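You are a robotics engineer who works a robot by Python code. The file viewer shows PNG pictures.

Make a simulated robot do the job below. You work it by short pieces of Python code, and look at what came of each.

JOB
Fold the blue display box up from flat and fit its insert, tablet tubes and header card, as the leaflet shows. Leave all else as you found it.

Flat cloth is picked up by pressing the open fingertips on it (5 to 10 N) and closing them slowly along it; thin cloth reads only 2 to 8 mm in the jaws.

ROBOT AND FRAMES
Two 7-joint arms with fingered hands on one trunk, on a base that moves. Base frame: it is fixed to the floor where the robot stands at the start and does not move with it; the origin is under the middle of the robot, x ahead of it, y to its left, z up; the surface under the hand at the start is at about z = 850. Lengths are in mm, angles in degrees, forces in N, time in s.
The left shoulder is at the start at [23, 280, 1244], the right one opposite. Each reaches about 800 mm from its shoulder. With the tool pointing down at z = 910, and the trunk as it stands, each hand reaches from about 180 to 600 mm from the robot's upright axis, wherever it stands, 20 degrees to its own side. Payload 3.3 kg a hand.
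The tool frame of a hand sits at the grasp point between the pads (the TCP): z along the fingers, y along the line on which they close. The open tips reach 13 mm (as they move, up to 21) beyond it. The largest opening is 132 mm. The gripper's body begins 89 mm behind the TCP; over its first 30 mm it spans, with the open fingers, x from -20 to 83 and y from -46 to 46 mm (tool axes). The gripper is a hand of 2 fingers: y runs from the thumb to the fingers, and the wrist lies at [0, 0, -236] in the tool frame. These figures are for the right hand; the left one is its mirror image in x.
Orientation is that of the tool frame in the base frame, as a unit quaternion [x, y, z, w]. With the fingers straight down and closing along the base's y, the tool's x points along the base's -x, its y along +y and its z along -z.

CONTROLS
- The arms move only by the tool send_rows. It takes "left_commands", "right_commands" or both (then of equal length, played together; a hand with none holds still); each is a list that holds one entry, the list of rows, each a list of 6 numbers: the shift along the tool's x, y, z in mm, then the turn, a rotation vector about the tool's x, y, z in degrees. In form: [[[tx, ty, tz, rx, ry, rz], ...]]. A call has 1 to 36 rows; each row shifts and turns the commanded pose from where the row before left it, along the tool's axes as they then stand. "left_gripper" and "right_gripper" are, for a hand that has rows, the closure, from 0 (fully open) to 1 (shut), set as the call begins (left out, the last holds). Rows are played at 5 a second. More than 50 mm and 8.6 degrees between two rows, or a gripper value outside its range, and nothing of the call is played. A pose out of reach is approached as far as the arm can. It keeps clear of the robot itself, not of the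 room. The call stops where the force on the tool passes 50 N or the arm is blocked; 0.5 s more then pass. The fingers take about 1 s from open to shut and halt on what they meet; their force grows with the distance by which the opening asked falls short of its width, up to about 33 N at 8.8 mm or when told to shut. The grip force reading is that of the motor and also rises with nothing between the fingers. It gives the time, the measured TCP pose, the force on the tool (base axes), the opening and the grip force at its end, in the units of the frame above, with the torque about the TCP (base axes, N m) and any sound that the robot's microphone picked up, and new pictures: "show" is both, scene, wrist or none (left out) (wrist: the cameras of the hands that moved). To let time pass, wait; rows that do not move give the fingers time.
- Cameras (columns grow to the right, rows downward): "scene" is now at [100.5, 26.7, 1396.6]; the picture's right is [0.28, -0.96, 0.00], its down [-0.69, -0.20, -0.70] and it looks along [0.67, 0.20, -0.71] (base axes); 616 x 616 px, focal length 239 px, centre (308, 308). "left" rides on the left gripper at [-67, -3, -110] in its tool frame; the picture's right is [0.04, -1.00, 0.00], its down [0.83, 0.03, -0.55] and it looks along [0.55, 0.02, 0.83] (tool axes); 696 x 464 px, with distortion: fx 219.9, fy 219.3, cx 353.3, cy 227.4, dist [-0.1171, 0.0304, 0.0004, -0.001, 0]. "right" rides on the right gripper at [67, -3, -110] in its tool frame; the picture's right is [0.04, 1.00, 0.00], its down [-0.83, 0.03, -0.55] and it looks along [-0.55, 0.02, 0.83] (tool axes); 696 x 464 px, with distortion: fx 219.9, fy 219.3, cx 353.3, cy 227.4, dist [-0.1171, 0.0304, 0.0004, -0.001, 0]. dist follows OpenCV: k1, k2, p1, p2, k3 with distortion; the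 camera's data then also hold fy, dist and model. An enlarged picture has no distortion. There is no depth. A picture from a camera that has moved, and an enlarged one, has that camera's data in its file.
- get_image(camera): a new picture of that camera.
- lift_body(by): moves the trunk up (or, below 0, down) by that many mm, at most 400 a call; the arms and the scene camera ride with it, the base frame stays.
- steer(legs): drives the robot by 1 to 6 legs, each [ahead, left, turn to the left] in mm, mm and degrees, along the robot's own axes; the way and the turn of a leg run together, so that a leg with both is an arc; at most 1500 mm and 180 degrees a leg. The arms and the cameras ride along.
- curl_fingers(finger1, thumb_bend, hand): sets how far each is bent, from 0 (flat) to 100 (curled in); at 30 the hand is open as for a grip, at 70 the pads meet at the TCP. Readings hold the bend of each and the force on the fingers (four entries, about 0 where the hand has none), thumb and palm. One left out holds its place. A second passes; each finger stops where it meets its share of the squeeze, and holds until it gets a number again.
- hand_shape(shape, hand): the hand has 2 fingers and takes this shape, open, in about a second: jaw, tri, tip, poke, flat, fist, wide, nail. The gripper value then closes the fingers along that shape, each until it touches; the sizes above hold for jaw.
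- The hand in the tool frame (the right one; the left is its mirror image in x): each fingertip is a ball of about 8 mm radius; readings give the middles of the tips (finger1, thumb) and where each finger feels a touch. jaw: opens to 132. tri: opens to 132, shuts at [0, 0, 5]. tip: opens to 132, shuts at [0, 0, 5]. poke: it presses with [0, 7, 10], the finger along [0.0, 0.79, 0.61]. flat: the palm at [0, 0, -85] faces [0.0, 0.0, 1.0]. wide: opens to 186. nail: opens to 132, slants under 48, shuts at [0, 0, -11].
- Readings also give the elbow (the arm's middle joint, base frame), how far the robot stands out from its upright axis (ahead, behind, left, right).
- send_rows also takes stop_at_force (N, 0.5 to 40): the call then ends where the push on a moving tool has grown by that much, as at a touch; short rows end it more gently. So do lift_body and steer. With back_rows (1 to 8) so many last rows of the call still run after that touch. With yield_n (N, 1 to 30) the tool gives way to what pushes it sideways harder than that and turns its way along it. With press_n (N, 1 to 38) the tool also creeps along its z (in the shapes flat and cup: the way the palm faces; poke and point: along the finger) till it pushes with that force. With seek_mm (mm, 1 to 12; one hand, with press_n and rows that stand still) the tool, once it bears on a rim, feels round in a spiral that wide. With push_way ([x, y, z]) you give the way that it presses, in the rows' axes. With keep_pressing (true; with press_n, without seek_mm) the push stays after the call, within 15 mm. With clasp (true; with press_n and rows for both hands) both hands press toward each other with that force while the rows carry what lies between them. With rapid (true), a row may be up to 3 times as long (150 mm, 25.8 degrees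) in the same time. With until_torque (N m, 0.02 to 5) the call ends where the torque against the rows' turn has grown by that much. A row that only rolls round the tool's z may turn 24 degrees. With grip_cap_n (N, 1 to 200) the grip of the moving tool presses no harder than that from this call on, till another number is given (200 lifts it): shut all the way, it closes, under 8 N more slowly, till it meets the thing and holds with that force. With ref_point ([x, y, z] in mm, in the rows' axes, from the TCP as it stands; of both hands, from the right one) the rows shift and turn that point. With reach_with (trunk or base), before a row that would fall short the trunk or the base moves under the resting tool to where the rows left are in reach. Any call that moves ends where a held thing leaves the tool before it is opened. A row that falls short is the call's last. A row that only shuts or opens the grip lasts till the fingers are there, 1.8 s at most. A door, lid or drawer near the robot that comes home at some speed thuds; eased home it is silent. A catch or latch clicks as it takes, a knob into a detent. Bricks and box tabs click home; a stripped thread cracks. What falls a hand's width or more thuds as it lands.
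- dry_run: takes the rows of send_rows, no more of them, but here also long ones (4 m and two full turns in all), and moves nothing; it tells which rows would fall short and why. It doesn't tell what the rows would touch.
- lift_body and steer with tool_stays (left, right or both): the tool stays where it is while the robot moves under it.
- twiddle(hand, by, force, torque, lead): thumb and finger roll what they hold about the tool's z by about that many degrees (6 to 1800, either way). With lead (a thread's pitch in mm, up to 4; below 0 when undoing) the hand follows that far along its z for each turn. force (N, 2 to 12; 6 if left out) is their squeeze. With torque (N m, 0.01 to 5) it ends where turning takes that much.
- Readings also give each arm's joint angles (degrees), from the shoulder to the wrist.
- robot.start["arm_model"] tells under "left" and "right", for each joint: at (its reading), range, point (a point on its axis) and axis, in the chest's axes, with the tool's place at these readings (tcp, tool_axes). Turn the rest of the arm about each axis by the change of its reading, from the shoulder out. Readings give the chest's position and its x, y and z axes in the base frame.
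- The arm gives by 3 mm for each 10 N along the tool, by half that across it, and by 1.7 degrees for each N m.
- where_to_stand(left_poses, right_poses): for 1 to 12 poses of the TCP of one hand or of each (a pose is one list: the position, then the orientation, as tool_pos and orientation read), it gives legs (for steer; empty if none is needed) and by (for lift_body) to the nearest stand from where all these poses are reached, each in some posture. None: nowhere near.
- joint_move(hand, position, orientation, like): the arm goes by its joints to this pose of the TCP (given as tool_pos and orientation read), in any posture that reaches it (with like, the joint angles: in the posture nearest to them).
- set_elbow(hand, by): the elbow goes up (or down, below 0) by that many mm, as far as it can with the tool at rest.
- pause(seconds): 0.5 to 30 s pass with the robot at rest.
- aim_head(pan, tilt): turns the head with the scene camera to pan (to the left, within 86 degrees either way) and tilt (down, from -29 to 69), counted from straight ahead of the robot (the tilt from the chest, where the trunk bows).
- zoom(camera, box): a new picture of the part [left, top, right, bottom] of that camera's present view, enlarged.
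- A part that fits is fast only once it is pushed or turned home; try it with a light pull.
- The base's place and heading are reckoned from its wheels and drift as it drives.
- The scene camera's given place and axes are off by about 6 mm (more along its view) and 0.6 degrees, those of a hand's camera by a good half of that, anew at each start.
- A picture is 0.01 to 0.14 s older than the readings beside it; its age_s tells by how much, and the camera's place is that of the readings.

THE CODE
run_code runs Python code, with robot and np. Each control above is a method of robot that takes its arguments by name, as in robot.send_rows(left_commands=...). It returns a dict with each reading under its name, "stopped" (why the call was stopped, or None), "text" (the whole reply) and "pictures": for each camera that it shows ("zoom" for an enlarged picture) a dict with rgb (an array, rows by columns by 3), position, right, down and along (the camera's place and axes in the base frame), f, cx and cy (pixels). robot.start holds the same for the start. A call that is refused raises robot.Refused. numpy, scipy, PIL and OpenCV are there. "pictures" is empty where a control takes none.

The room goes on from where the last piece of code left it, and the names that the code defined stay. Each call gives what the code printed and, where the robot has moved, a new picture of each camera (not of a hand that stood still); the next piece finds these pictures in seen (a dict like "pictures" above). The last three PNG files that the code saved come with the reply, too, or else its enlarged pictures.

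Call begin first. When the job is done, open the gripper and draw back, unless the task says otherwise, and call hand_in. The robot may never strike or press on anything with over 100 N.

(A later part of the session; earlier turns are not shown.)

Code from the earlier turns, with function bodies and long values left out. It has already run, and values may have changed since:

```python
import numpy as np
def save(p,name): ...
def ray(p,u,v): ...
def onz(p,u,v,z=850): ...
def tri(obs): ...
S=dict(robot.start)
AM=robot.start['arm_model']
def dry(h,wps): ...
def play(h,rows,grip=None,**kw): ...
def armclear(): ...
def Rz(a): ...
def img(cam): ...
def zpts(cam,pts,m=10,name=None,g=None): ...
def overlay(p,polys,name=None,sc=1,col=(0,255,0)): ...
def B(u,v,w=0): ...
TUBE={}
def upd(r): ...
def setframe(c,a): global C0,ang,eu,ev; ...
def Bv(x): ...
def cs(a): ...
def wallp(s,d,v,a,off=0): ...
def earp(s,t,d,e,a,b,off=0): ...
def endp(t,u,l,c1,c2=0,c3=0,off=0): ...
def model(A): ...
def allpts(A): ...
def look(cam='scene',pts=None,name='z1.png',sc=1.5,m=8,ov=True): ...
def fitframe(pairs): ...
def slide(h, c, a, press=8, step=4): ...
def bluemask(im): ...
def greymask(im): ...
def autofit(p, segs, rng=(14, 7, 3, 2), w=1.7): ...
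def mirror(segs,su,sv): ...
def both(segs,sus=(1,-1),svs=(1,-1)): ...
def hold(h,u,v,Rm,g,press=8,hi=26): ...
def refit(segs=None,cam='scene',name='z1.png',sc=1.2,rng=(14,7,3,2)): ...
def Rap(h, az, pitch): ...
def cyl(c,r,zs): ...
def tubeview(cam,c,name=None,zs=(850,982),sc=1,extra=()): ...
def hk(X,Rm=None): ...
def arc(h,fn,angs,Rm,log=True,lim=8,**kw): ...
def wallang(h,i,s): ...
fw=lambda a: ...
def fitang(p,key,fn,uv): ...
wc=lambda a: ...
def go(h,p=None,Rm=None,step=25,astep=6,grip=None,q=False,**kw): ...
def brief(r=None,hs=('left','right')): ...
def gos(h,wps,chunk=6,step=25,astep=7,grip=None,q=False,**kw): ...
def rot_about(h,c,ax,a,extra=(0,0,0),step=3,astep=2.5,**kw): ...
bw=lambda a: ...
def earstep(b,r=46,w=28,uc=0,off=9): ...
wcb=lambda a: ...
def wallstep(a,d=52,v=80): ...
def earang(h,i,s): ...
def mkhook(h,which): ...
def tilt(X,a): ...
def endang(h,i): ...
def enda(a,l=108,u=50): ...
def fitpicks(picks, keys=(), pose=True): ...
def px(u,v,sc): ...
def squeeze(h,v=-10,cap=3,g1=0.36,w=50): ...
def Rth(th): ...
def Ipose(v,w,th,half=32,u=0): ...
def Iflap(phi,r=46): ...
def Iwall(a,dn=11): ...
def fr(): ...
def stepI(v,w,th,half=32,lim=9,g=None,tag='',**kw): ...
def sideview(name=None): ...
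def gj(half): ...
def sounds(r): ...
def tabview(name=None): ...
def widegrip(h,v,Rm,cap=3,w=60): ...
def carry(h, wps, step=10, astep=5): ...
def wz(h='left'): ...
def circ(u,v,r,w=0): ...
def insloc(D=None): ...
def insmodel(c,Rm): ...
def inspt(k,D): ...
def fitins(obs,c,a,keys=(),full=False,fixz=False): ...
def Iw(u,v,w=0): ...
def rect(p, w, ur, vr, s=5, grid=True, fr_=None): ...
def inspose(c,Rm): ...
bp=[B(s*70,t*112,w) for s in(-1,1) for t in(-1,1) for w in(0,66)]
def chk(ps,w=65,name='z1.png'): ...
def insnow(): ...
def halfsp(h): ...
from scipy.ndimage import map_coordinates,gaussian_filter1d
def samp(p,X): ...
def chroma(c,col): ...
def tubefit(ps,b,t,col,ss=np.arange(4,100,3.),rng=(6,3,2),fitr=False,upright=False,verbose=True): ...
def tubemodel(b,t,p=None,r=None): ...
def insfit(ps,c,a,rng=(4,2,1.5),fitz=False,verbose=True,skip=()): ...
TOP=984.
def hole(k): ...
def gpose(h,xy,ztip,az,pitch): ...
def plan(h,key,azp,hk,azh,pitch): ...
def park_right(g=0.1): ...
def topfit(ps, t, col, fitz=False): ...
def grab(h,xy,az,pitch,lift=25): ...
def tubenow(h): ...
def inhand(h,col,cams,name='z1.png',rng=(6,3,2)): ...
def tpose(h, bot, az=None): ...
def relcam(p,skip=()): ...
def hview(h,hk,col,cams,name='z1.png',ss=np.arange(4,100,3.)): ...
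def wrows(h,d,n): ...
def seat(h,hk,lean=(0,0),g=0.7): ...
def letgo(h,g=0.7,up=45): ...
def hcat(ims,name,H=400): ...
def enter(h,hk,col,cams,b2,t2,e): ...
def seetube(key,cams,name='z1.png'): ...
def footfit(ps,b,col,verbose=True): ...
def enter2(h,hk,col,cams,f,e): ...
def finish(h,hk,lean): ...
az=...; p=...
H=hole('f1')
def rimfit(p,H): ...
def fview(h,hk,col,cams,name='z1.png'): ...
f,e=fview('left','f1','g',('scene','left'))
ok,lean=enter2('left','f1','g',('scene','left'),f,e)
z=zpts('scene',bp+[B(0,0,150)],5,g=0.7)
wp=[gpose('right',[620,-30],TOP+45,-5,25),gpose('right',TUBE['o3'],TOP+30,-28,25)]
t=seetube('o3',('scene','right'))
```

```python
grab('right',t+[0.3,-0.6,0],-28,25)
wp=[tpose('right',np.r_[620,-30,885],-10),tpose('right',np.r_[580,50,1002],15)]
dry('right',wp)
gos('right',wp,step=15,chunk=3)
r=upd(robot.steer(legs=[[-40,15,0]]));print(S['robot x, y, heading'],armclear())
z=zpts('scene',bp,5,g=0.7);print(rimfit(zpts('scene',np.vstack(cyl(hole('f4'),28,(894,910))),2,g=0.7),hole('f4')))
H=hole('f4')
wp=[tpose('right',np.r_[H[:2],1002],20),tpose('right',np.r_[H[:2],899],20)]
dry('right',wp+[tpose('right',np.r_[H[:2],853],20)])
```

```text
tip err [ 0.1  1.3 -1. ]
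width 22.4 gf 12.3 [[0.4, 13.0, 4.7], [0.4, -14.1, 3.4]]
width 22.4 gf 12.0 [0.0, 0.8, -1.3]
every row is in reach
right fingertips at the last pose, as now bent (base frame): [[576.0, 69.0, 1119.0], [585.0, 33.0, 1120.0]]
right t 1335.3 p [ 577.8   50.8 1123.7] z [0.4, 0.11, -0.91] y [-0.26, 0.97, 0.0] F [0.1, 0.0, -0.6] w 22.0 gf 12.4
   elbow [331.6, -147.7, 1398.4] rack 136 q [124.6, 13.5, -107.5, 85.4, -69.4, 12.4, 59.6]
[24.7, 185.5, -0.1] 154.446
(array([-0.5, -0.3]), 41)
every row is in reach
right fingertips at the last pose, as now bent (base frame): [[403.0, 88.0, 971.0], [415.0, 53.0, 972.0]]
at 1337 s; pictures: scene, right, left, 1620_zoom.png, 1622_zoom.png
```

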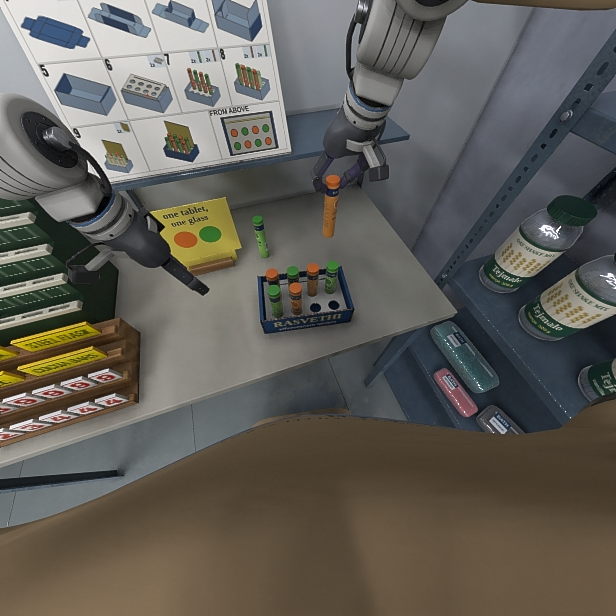

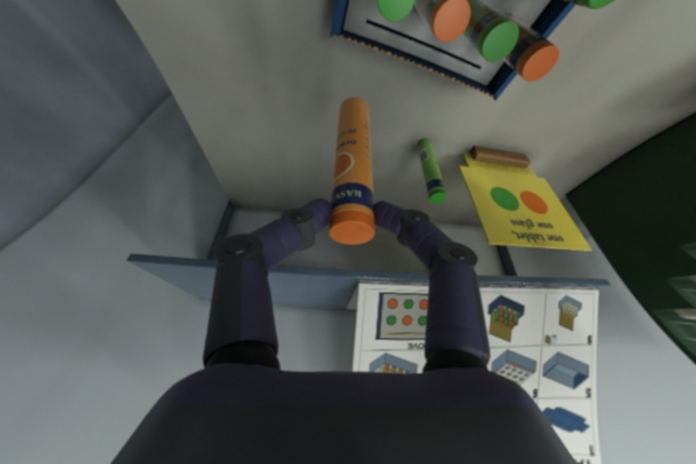

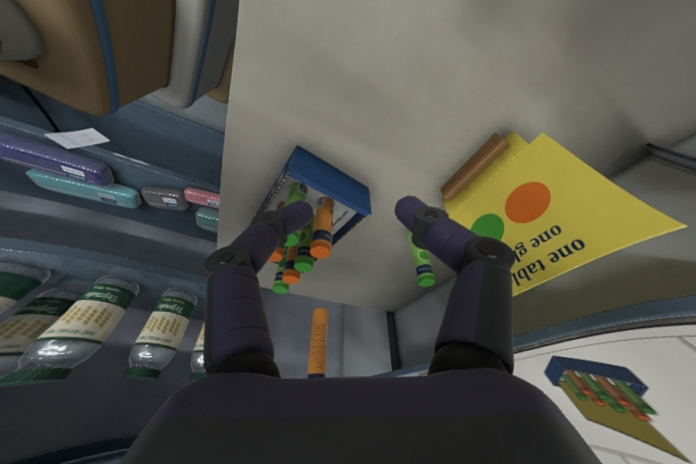

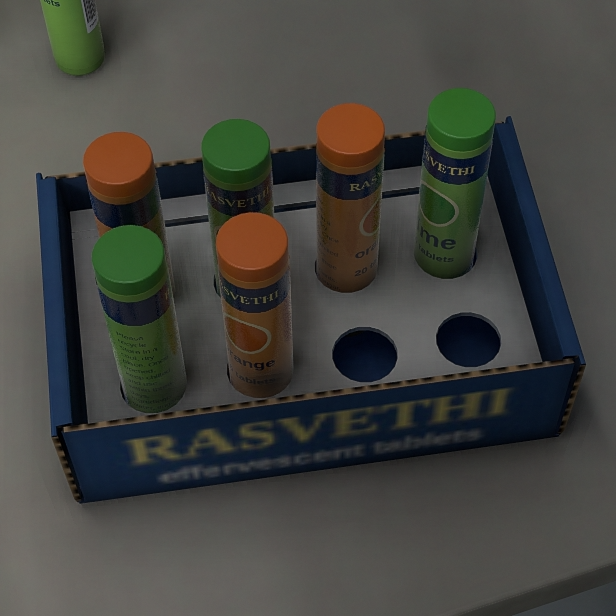

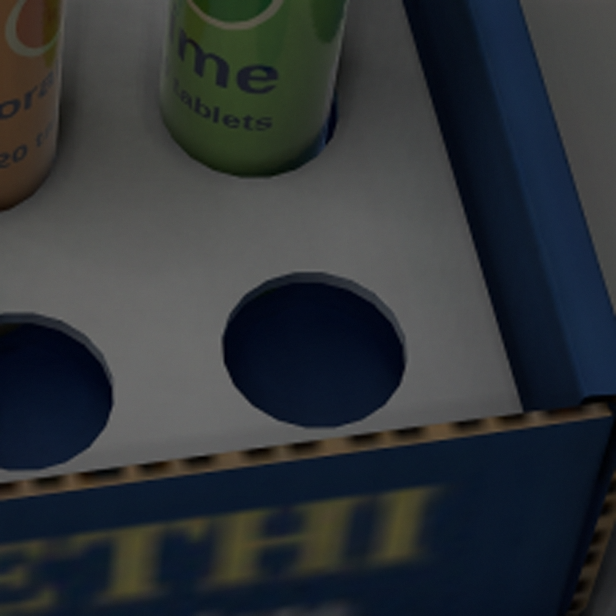

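```python
gos('right',[tpose('right',np.r_[H[:2],1002],20)],step=15,chunk=3,q=True)
gos('right',[tpose('right',np.r_[H[:2],925],20)],step=12,chunk=3,q=True)
gos('right',[tpose('right',np.r_[H[:2],899],20)],step=6)
f,e=fview('right','f4','o',('scene','right'))
```

```text
right t 1344.1 p [ 408.9   70.8 1023. ] z [0.4, 0.15, -0.91] y [-0.34, 0.94, 0.0] F [1.1, -0.5, -1.2] w 22.0 gf 12.2
   elbow [303.1, -157.7, 1373.6] rack 131 q [119.7, 18.2, -108.0, 127.7, -66.0, -8.9, 88.5]
foot [410.8  72.  900.7] n [22 25] inl 0.94
[('scene', array([-0.7, -0.3]), 39), ('right', array([-0.1, -0.2]), 41)] foot-hole [1.5 2.2] height 6.7 vs hand [-0.3  1.1  0.5]
at 1344 s; pictures: scene, right, z1.png
```

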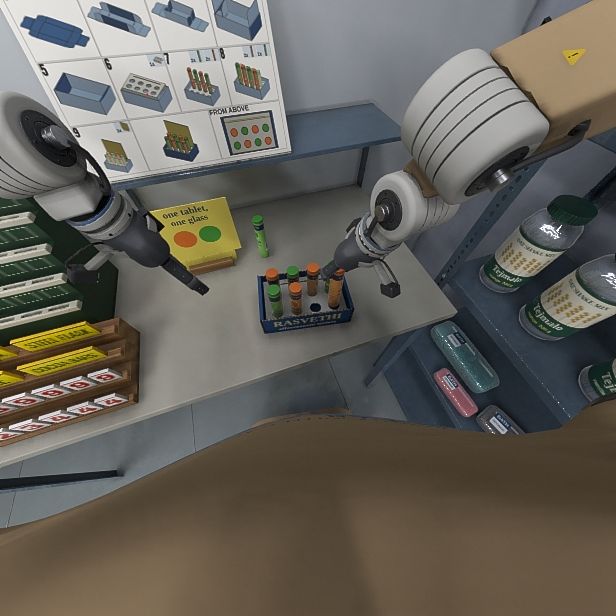

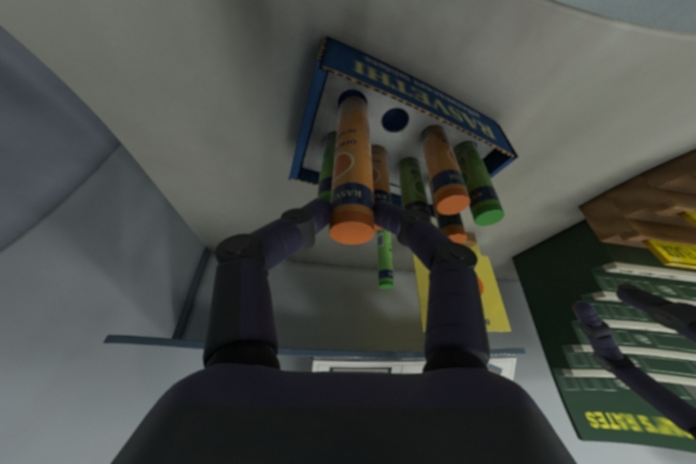

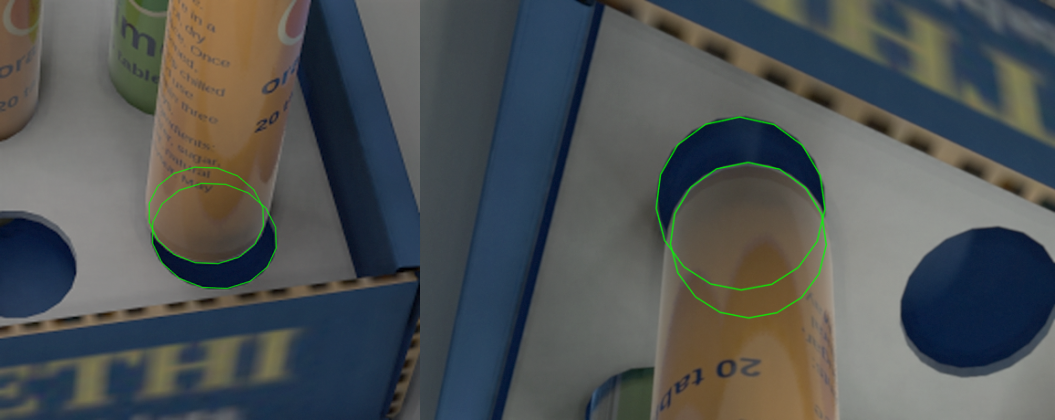

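```python
ok,lean=enter2('right','f4','o',('scene','right'),f,e)
if ok and finish('right','f4',lean):
    gos('right',[(np.r_[440,60,1050],Rap('right',20,25)),(np.r_[570,-30,1050],Rap('right',5,22))],grip=0.62,chunk=3)
z=zpts('scene',bp+[B(0,0,150)],5,g=0.7);save(z,'z2.png')
```

```text
foot [409.3  69.4 900.4] n [31 30] inl 0.84
[('scene', array([-0.6, -0.3]), 41), ('right', array([0.8, 0. ]), 41)] foot-hole [-0.1 -0.5] height 6.4 vs hand [-0.8  1.5  0.8]
entered to -12.4 F [-0.6, 0.4, -1.1] 
top off [-0.6 -0.7]
foot depth -41.2 F [0.5, 0.2, 0.2] stopped
right t 1358.5 p [ 571.5  -28.1 1047.5] z [0.37, 0.04, -0.93] y [-0.09, 1.0, 0.01] F [-0.5, 0.0, 0.5] w 50.0 gf 0.1
   elbow [304.4, -178.4, 1351.6] rack 110 q [115.9, 22.2, -113.8, 81.9, -65.7, 7.1, 55.9]
at 1358 s; pictures: scene, right, z2.png
```

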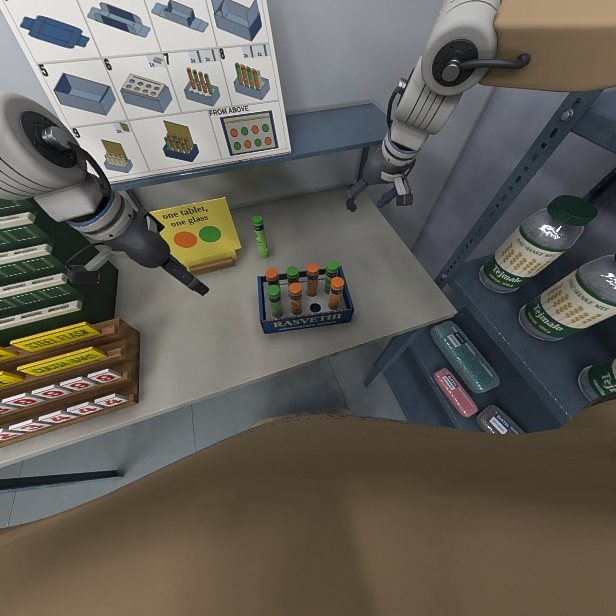

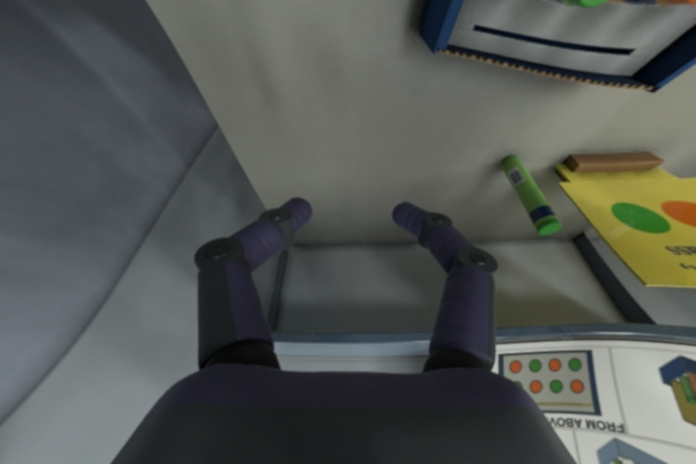

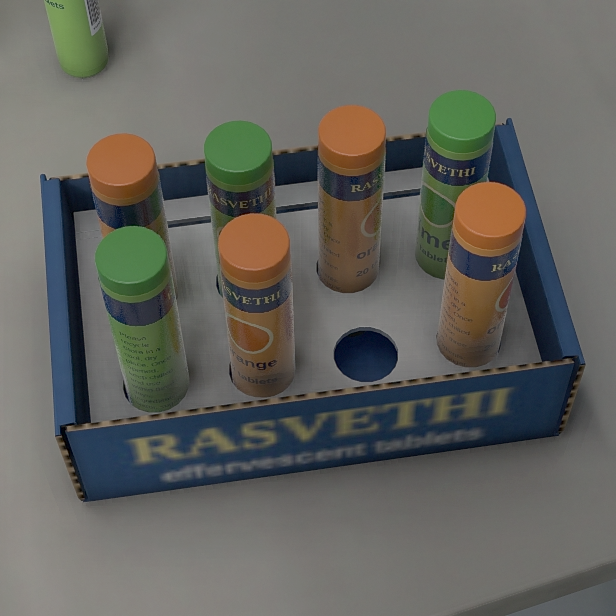

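```python
gos('left',[(np.r_[420,420,1060],Rap('left',0,25))],q=True)
cb=[(600,270,850),(680,270,1070),(640,520,1070),(580,520,850)]
zs=zpts('scene',cb,6,g=0.8);zl=zpts('left',cb,10,g=0.8);zr=zpts('right',cb,10,g=0.8)
overlay(zs,[],'z1.png',1.6);overlay(zl,[],'z2.png',1.6);overlay(zr,[],'z3.png',1.6);
```

```text
at 1360 s; pictures: scene, left, z1.png, z2.png, z3.png
```

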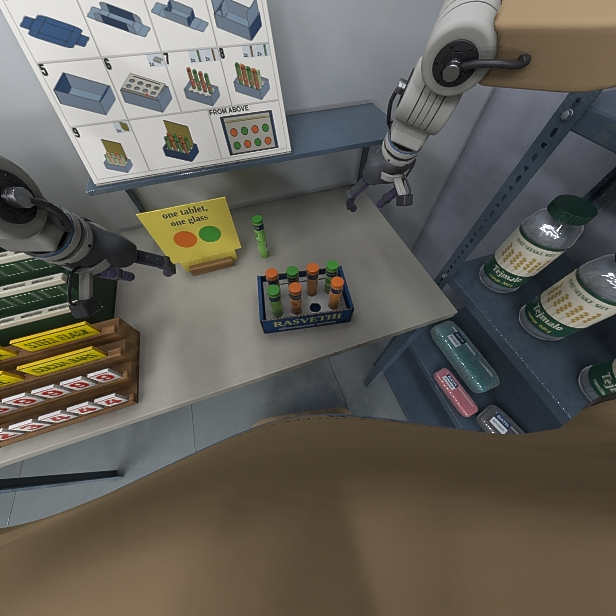

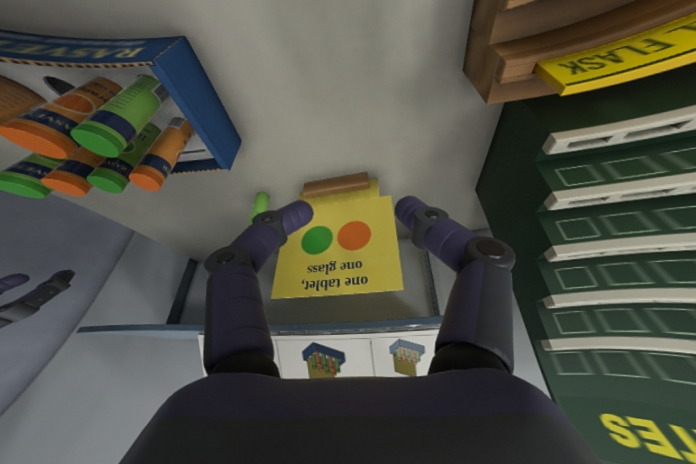

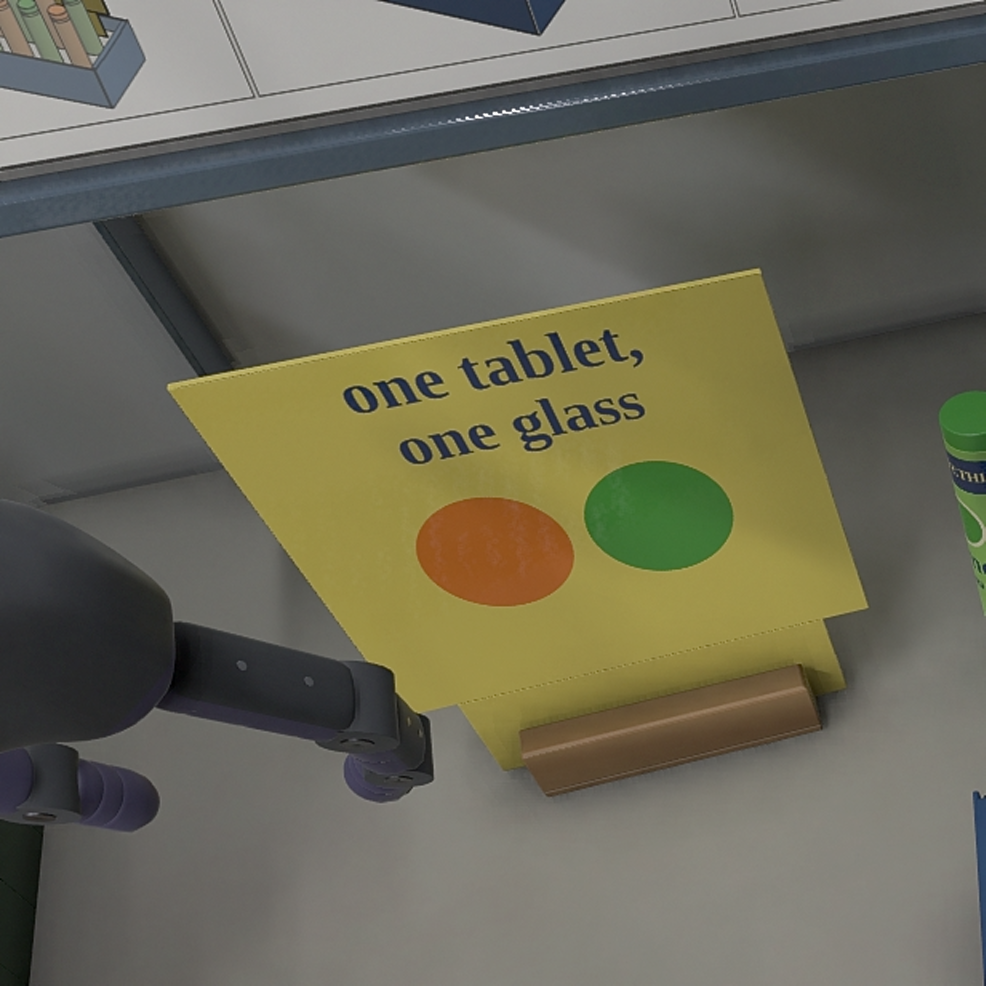

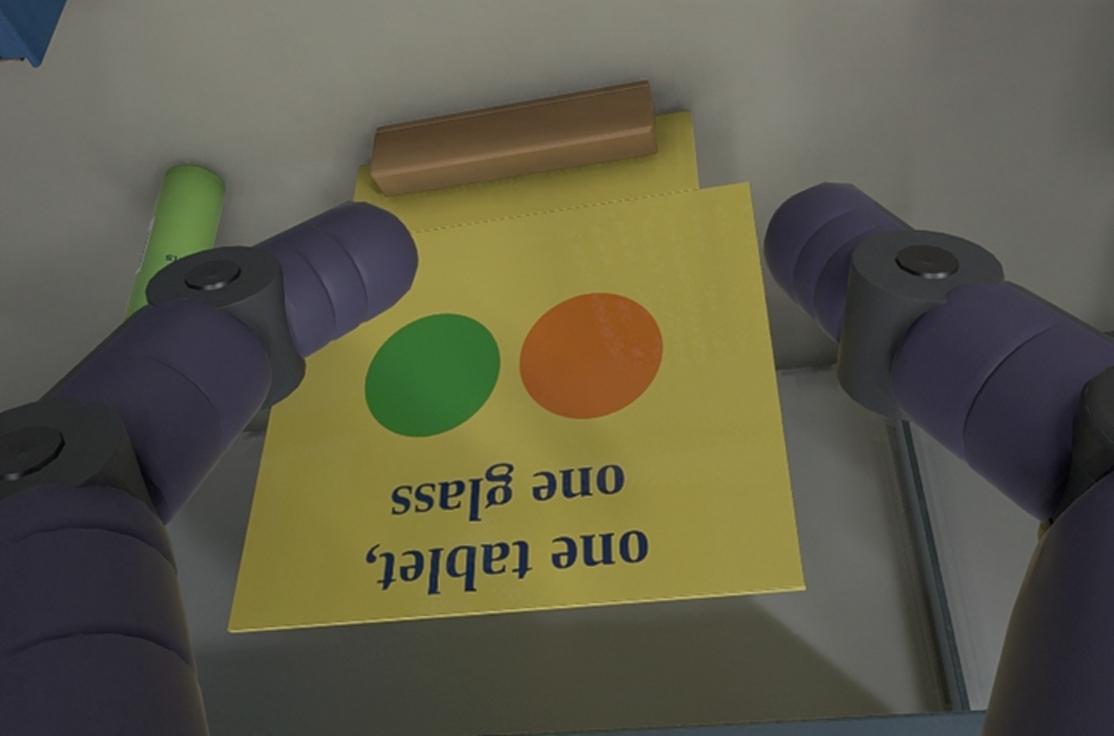

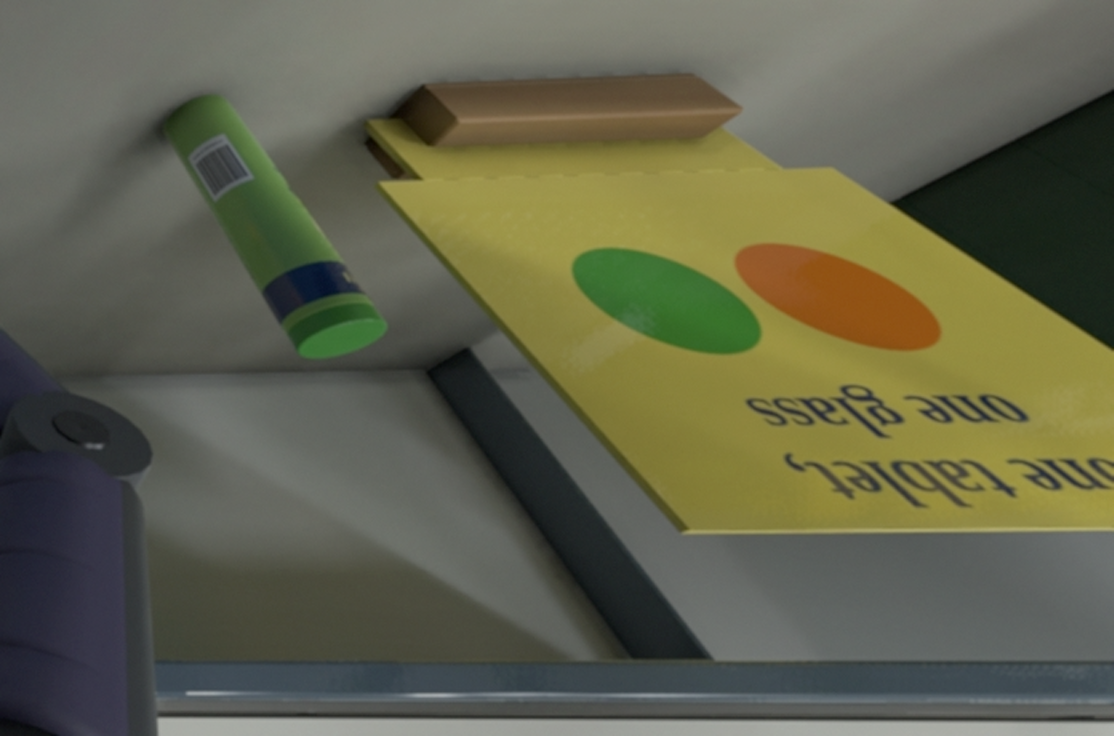

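```python
sc=1.6
cp={'TL':[(zs,168,388),(zl,804,587)],'TR':[(zs,761,273),(zl,229,629),(zr,687,530)],
'SR':[(zs,868,607),(zr,383,183)],'SL':[(zl,749,183),(zr,834,168)],'NR':[(zs,822,618),(zr,423,180)],'NL':[(zs,459,705),(zl,698,188),(zr,781,168)],
'BR':[(zs,846,688),(zl,359,167),(zr,369,120)],'BL':[(zs,505,771),(zl,691,111)],
'hR0':[(zs,821,727),(zl,378,127),(zr,424,84)],'hL0':[(zs,549,795),(zl,648,81),(zr,693,74)],'hR1':[(zs,808,686),(zl,372,168),(zr,457,120)],'hL1':[(zs,522,752),(zl,655,124),(zr,742,108)]}
CP={}
for k,v in cp.items():
    CP[k],e=tri([(p,*px(a,b,sc)) for p,a,b in v]);print(k,CP[k],e)
print('w',np.linalg.norm(CP['TL']-CP['TR']),'tongue',np.linalg.norm(CP['BL']-CP['BR']),np.linalg.norm(CP['NL']-CP['NR']))
# ledge front lower edge: intersect the planes through it from two cameras
def plane(p,a,b):
    o,d1=ray(p,*px(*a,sc));o,d2=ray(p,*px(*b,sc));n=np.cross(d1,d2);return n/np.linalg.norm(n),o
n1,o1=plane(zs,(0,236),(985,63));n2,o2=plane(zr,(200,664),(1100,660))
for y in(100,250,400,500):
    print(y,np.linalg.solve(np.array([n1,n2,[0,1,0]]),[n1@o1,n2@o2,y]))
```

```text
TL [ 597.5  480.4 1058.6] [0.9, 0.9]
TR [ 628.6  292.8 1060. ] [1.4, 1.2, 1.2]
SR [630.  291.8 904.5] [0.8, 0.8]
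SL [598.6 481.5 901.7] [0.2, 0.2]
NR [628.2 311.6 902.2] [0.4, 0.4]
NL [602.4 460.7 900.2] [1.7, 1.2, 0.8]
BR [630.2 314.  857.5] [1.7, 1.1, 0.9]
BL [611.9 463.4 848.6] [0.7, 0.7]
hR0 [611.9 326.3 852.5] [1.9, 1.5, 1.0]
hL0 [590.6 442.8 852.7] [2.2, 1.6, 0.9]
hR1 [612.3 326.  877.1] [2.7, 2.7, 1.8]
hL1 [591.2 444.1 877.5] [3.1, 2.4, 1.0]
w 190.1981632229446 tongue 150.7284121431813 151.3812959045634
100 [ 703.8  100.  1093.5]
250 [ 679.3  250.  1092.4]
400 [ 654.7  400.  1091.3]
500 [ 638.3  500.  1090.5]
at 1360 s; pictures: none, as the robot has not moved
```

```python
am=robot.start['arm_model']['right']
print([ (j['range']) for j in (am['joints'] if 'joints' in am else am)] if not isinstance(am,dict) or 'joints' in am else am.keys())
print({k:S[k] for k in S if 'stand' in k or 'trunk' in k})
gos('left',[(np.r_[360,300,1060],Rap('left',-45,8))],q=True)
r=upd(robot.aim_head(pan=55,tilt=35));a1=img('scene')
r=upd(robot.aim_head(pan=60,tilt=65));a2=img('scene')
r=upd(robot.aim_head(pan=-8,tilt=58))
overlay(a1,[],'z1.png',1.5);overlay(a2,[],'z2.png',1.5);
```

```text
dict_keys(['at', 'range', 'point', 'axis', 'slides', 'tcp', 'tool_axes'])
{'trunk travel left (down, up)': [-525.0, 236.0], 'stands out': [564.0, 308.0, 490.0, 440.0]}
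at 1368 s; pictures: scene, left, z1.png, z2.png
```

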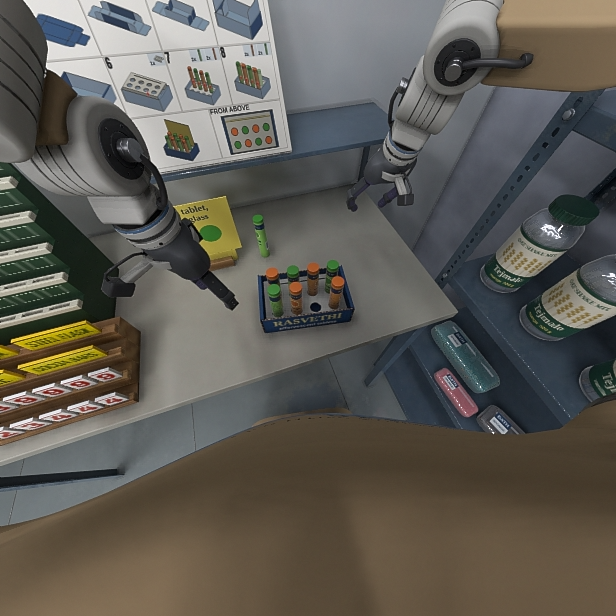

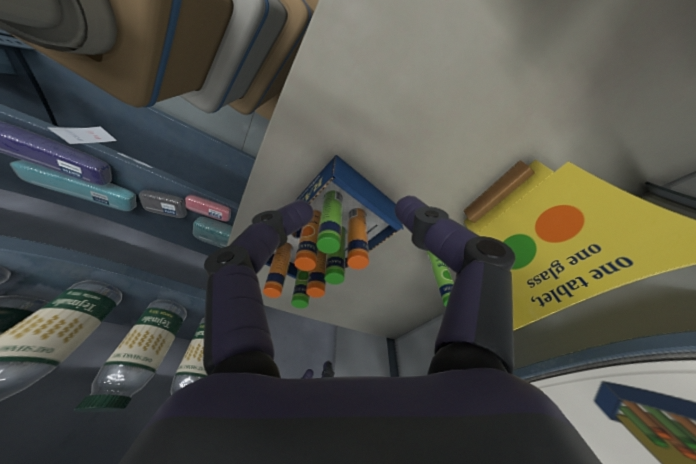

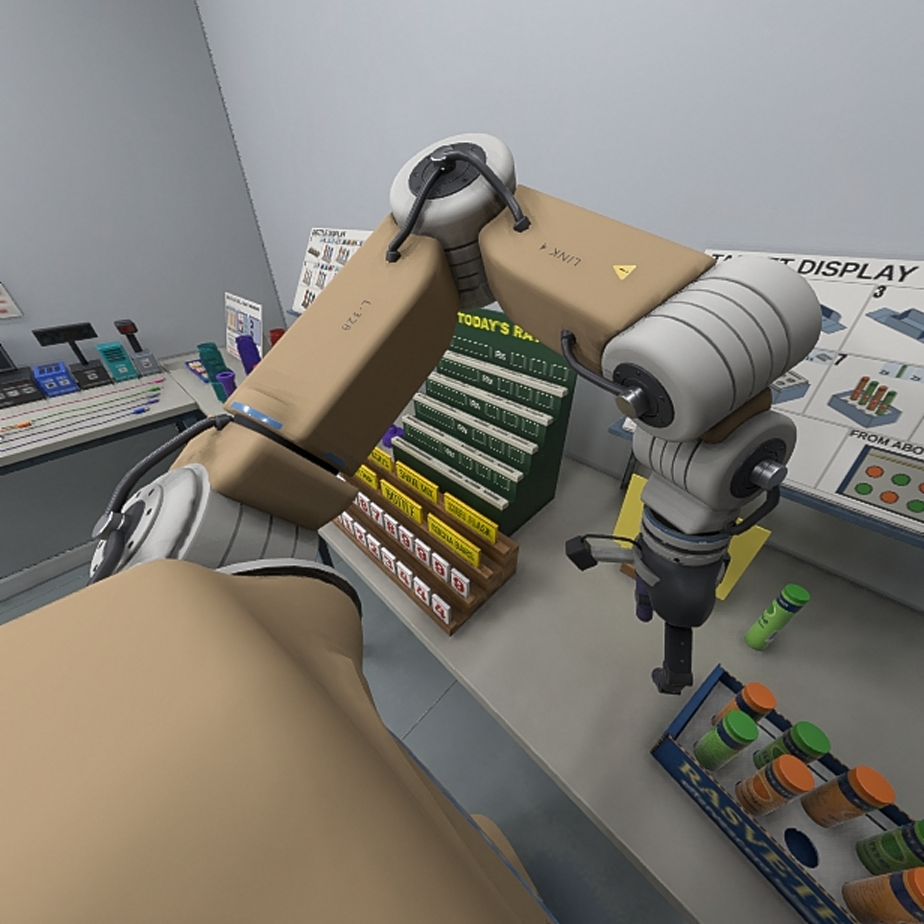

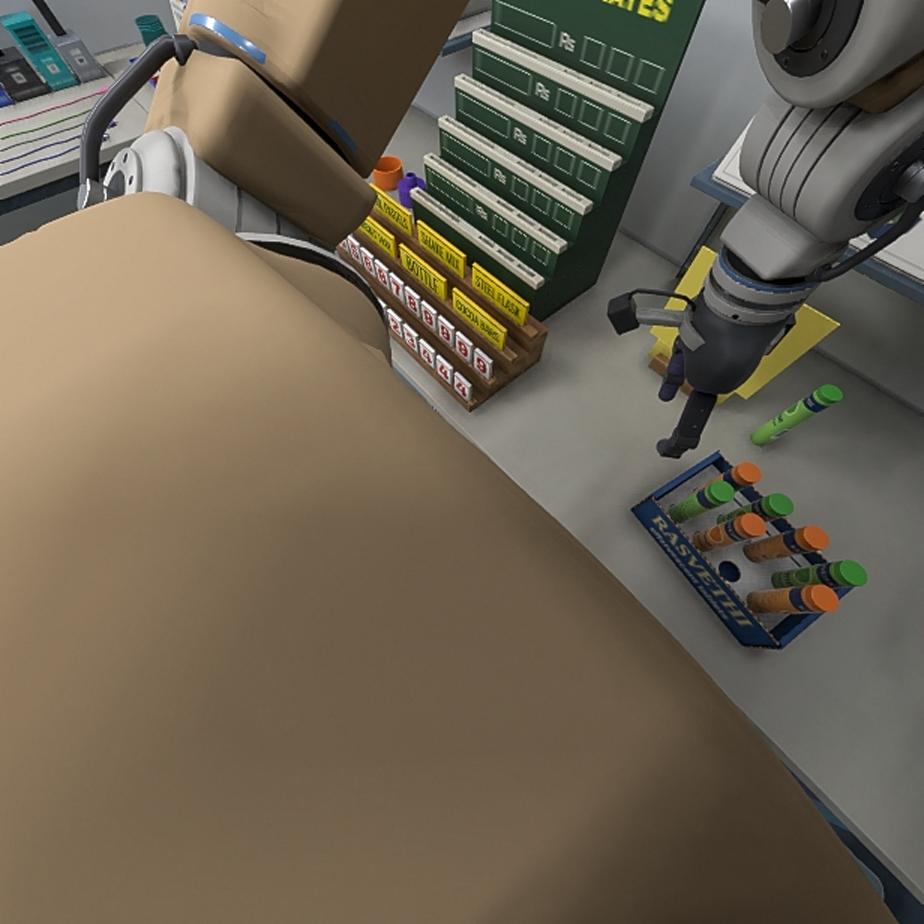

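```python
print(AM['right']['range'],onz(a2,*px(598,283,1.5)),onz(a2,*px(472,411,1.5)))
gos('right',[(np.r_[520,60,1050],Rap('right',25,25))],chunk=4,q=True)
gos('left',[(np.r_[350,330,1060],Rap('left',-60,5))],q=True)
r=upd(robot.steer(legs=[[65,50,0]]));print(S['robot x, y, heading'],armclear(),r['stopped'])
wp=[gpose('right',TUBE['g4'],TOP+30,32,25)]
dry('right',wp+[gpose('right',TUBE['g4'],TOP-15,32,25)])
```

```text
[[-66.0, 170.0], [-23.0, 147.0], [-147.0, 147.0], [2.0, 144.0], [-84.0, 84.0], [-115.0, 115.0], [-172.0, 172.0]] [655.2 662.  850. ] [259.5 524.1 850. ]
[90.5, 235.5, -0.2] 156.7195 None
every row is in reach
right fingertips at the last pose, as now bent (base frame): [[629.0, 261.0, 968.0], [663.0, 204.0, 969.0]]
at 1372 s; pictures: scene, right, left
```

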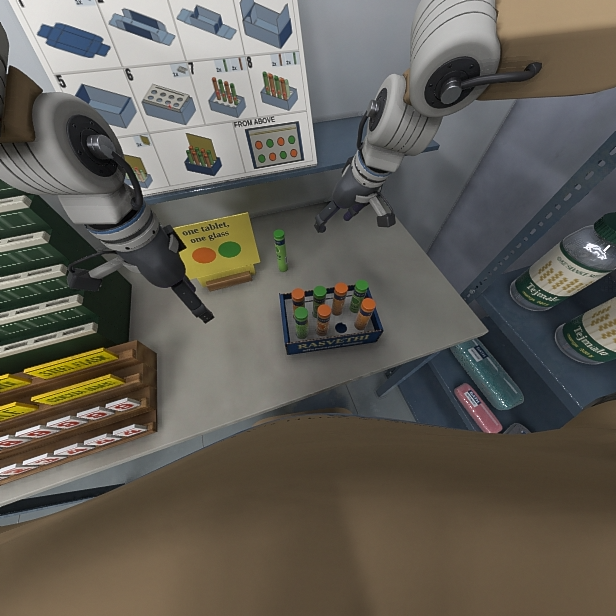

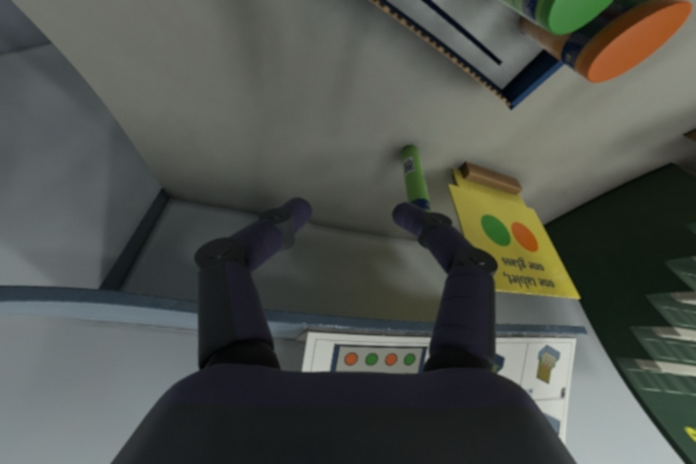

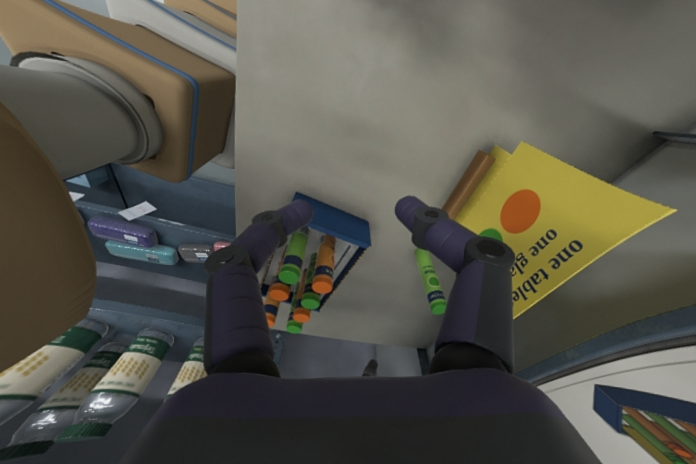

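```python
gos('right',[gpose('right',[625,205],TOP+32,32,25),gpose('right',TUBE['g4'],TOP+26,32,25)],grip=0.62,step=15)
t=seetube('g4',('scene','right','left'))
```

```text
right t 1376.3 p [ 644.5  231.3 1014.9] z [0.35, 0.22, -0.91] y [-0.53, 0.85, 0.0] F [0.5, -0.1, -0.1] w 50.0 gf 0.0
   elbow [388.4, 18.5, 1315.3] rack 290 q [107.6, -6.6, -114.1, 57.2, -55.4, 13.4, 39.4]
tube b [641.7 232.4 850. ] t [641.7 232.4 984. ] r 13.31 n [52 51 64] inl 0.85
top edge [(1.4, 1.15), (2.3, 1.01), (3.8, 1.86)]
[643.7 233.7 984. ]
at 1376 s; pictures: scene, right, z1.png
```

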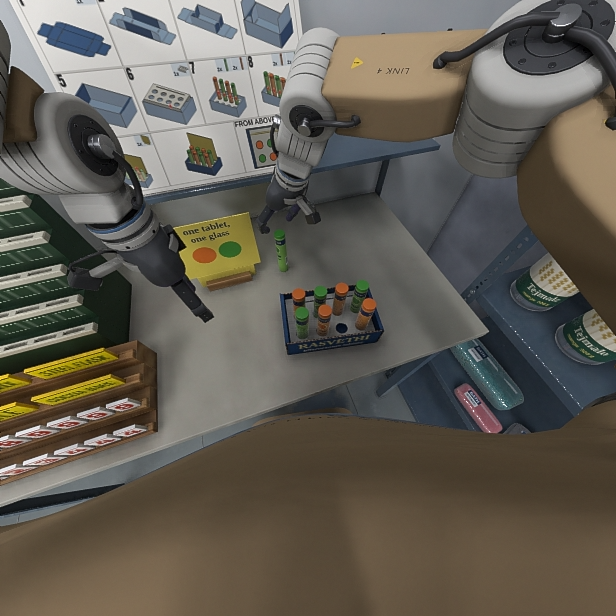

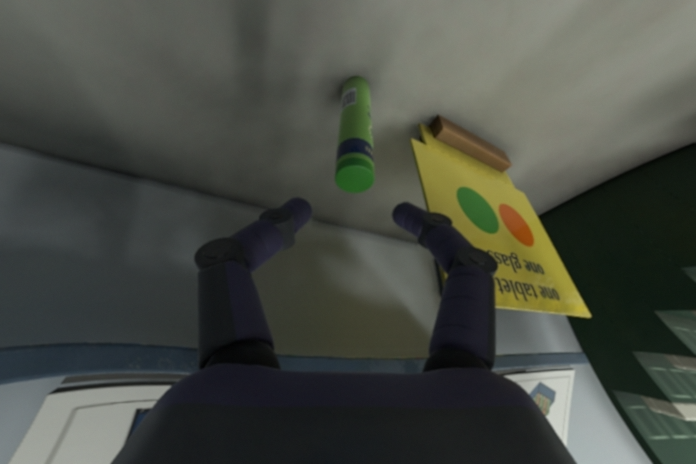

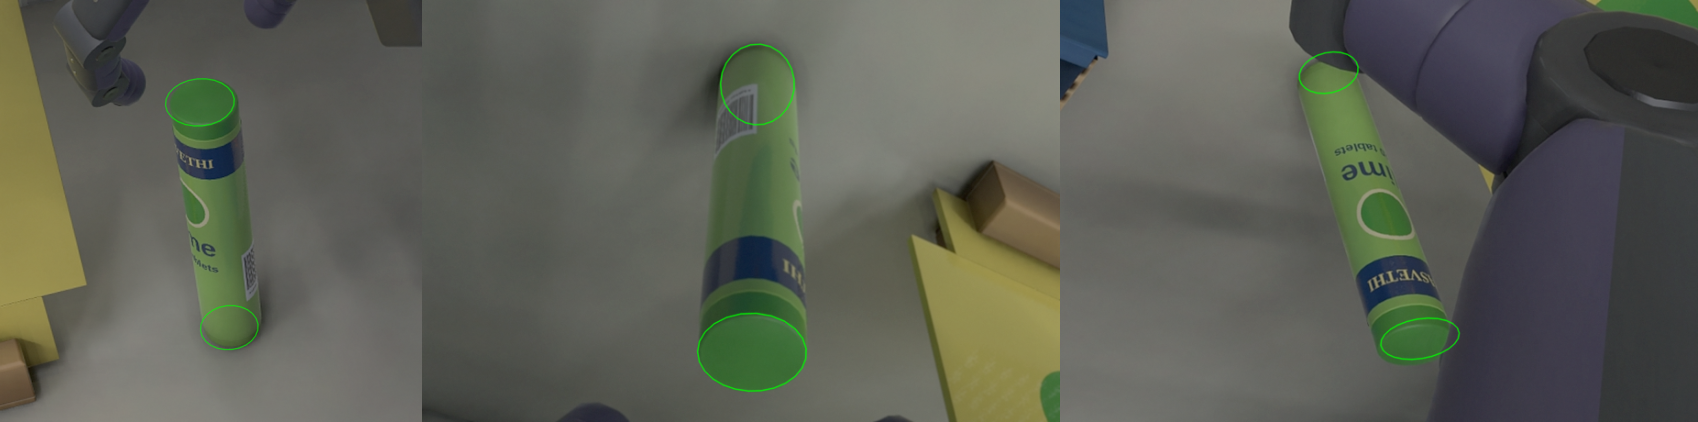

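```python
D_=14
grab('right',np.r_[643.0,232.9,984],32,25,lift=15)
wp=[tpose('right',np.r_[590,190,880],36),tpose('right',np.r_[570,150,1002],45)]
gos('right',wp,step=15,chunk=6)
r=upd(robot.steer(legs=[[-45,-20,0]]));print(S['robot x, y, heading'],armclear())
print(rimfit(zpts('scene',np.vstack(cyl(hole('f3'),28,(894,910))),2,g=0.7),hole('f3')))
H=hole('f3')
wp=[tpose('right',np.r_[H[:2],1002],48),tpose('right',np.r_[H[:2],899],48)]
dry('right',wp+[tpose('right',np.r_[H[:2],853],48)])
gos('right',[tpose('right',np.r_[H[:2],1002],48)],step=15,chunk=3,q=True)
gos('right',[tpose('right',np.r_[H[:2],925],48)],step=10,chunk=4,q=True)
gos('right',[tpose('right',np.r_[H[:2],899],48)],step=6)
f,e=fview('right','f3','g',('scene','right'))
```

```text
tip err [ 0.1 -1.6 -0.8]
width 24.4 gf 11.9 [[-0.5, 13.8, 4.2], [0.2, -12.0, 4.1]]
width 24.4 gf 12.0 [0.0, 0.2, -0.7]
right t 1388.9 p [ 569.   147.9 1126.8] z [0.3, 0.3, -0.9] y [-0.7, 0.71, 0.0] F [0.5, -0.5, -1.3] w 23.6 gf 12.2
   elbow [350.8, -112.8, 1395.8] rack 167 q [125.0, 19.2, -105.9, 92.3, -60.9, 18.7, 35.9]
[47.9, 216.0, -0.3] 153.73399999999998
(array([-0.8, -0.3]), 41)
every row is in reach
right fingertips at the last pose, as now bent (base frame): [[394.0, 128.0, 972.0], [422.0, 102.0, 973.0]]
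right t 1397.2 p [ 409.4  113.2 1022.2] z [0.28, 0.32, -0.9] y [-0.74, 0.67, 0.01] F [0.1, 0.3, -1.1] w 23.0 gf 12.0
   elbow [317.8, -178.6, 1353.8] rack 108 q [115.9, 28.3, -105.7, 129.1, -58.0, -5.2, 53.3]
foot [408.8 114.3 900.3] n [29 25] inl 0.89
[('scene', array([-0.9, -0.3]), 41), ('right', array([-0.2, -0. ]), 37)] foot-hole [ 0.2 -1.5] height 6.3 vs hand [-1.1 -1.7  2.2]
at 1397 s; pictures: scene, right, left, z1.png
```

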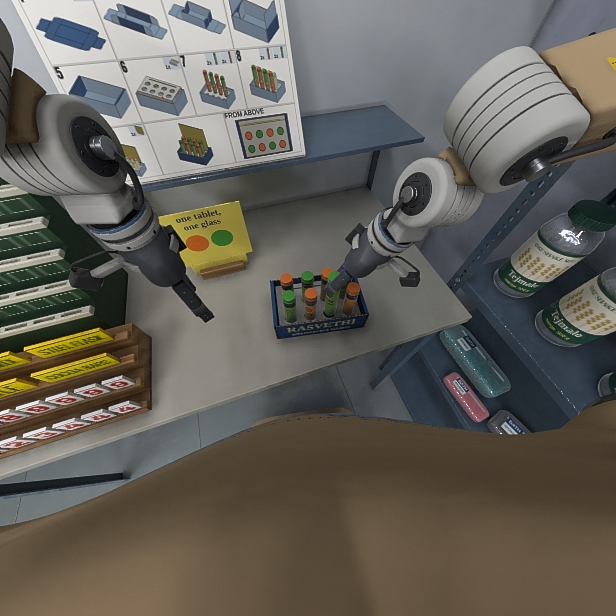

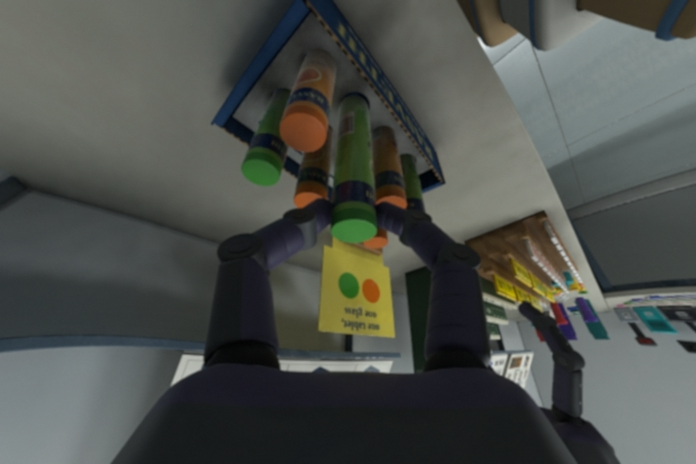

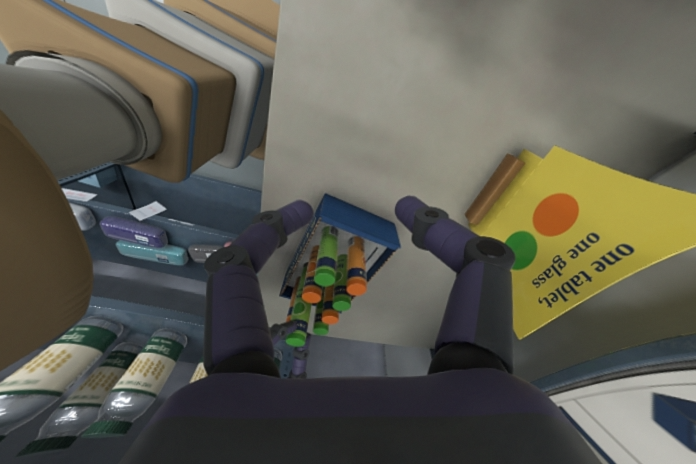

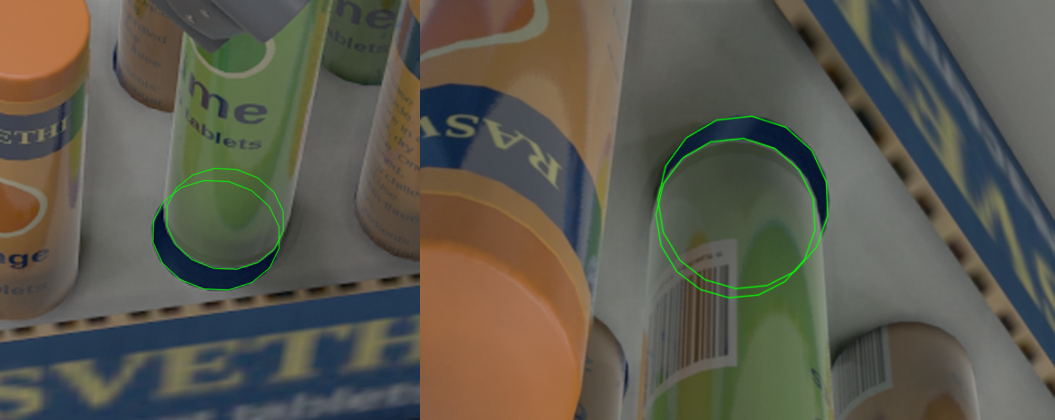

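```python
ok,lean=enter2('right','f3','g',('scene','right'),f,e)
if ok:
    d=tubenow('right')[0][2]-(H[2]-34)
    r=play('right',wrows('right',[-lean[0]*0.5,-lean[1]*0.5,-d],8),stop_at_force=1.5);print(r['stopped'],tubenow('right')[0]-H,S['right_force'])
ims=[zpts(cam,[H+[a,b,c] for a in(-50,65) for b in(-65,55) for c in(75,130)],2,g=0.7)['rgb'] for cam in('scene','right','left')]
hcat(ims,'z2.png',H=500);
```

```text
foot [409.  116.6 899.8] n [30 29] inl 0.85
[('scene', array([-0.9, -0.3]), 41), ('right', array([-0.2, -1.9]), 41)] foot-hole [0.4 0.8] height 5.8 vs hand [ 0.8 -1.1  2.1]
entered to -13.5 F [0.6, 0.0, -1.2] 
top off [-1.4  1. ]
None [ -1.5  -0.8 -32.4] [-0.1, 0.5, -0.4]
at 1403 s; pictures: scene, right, z2.png
```

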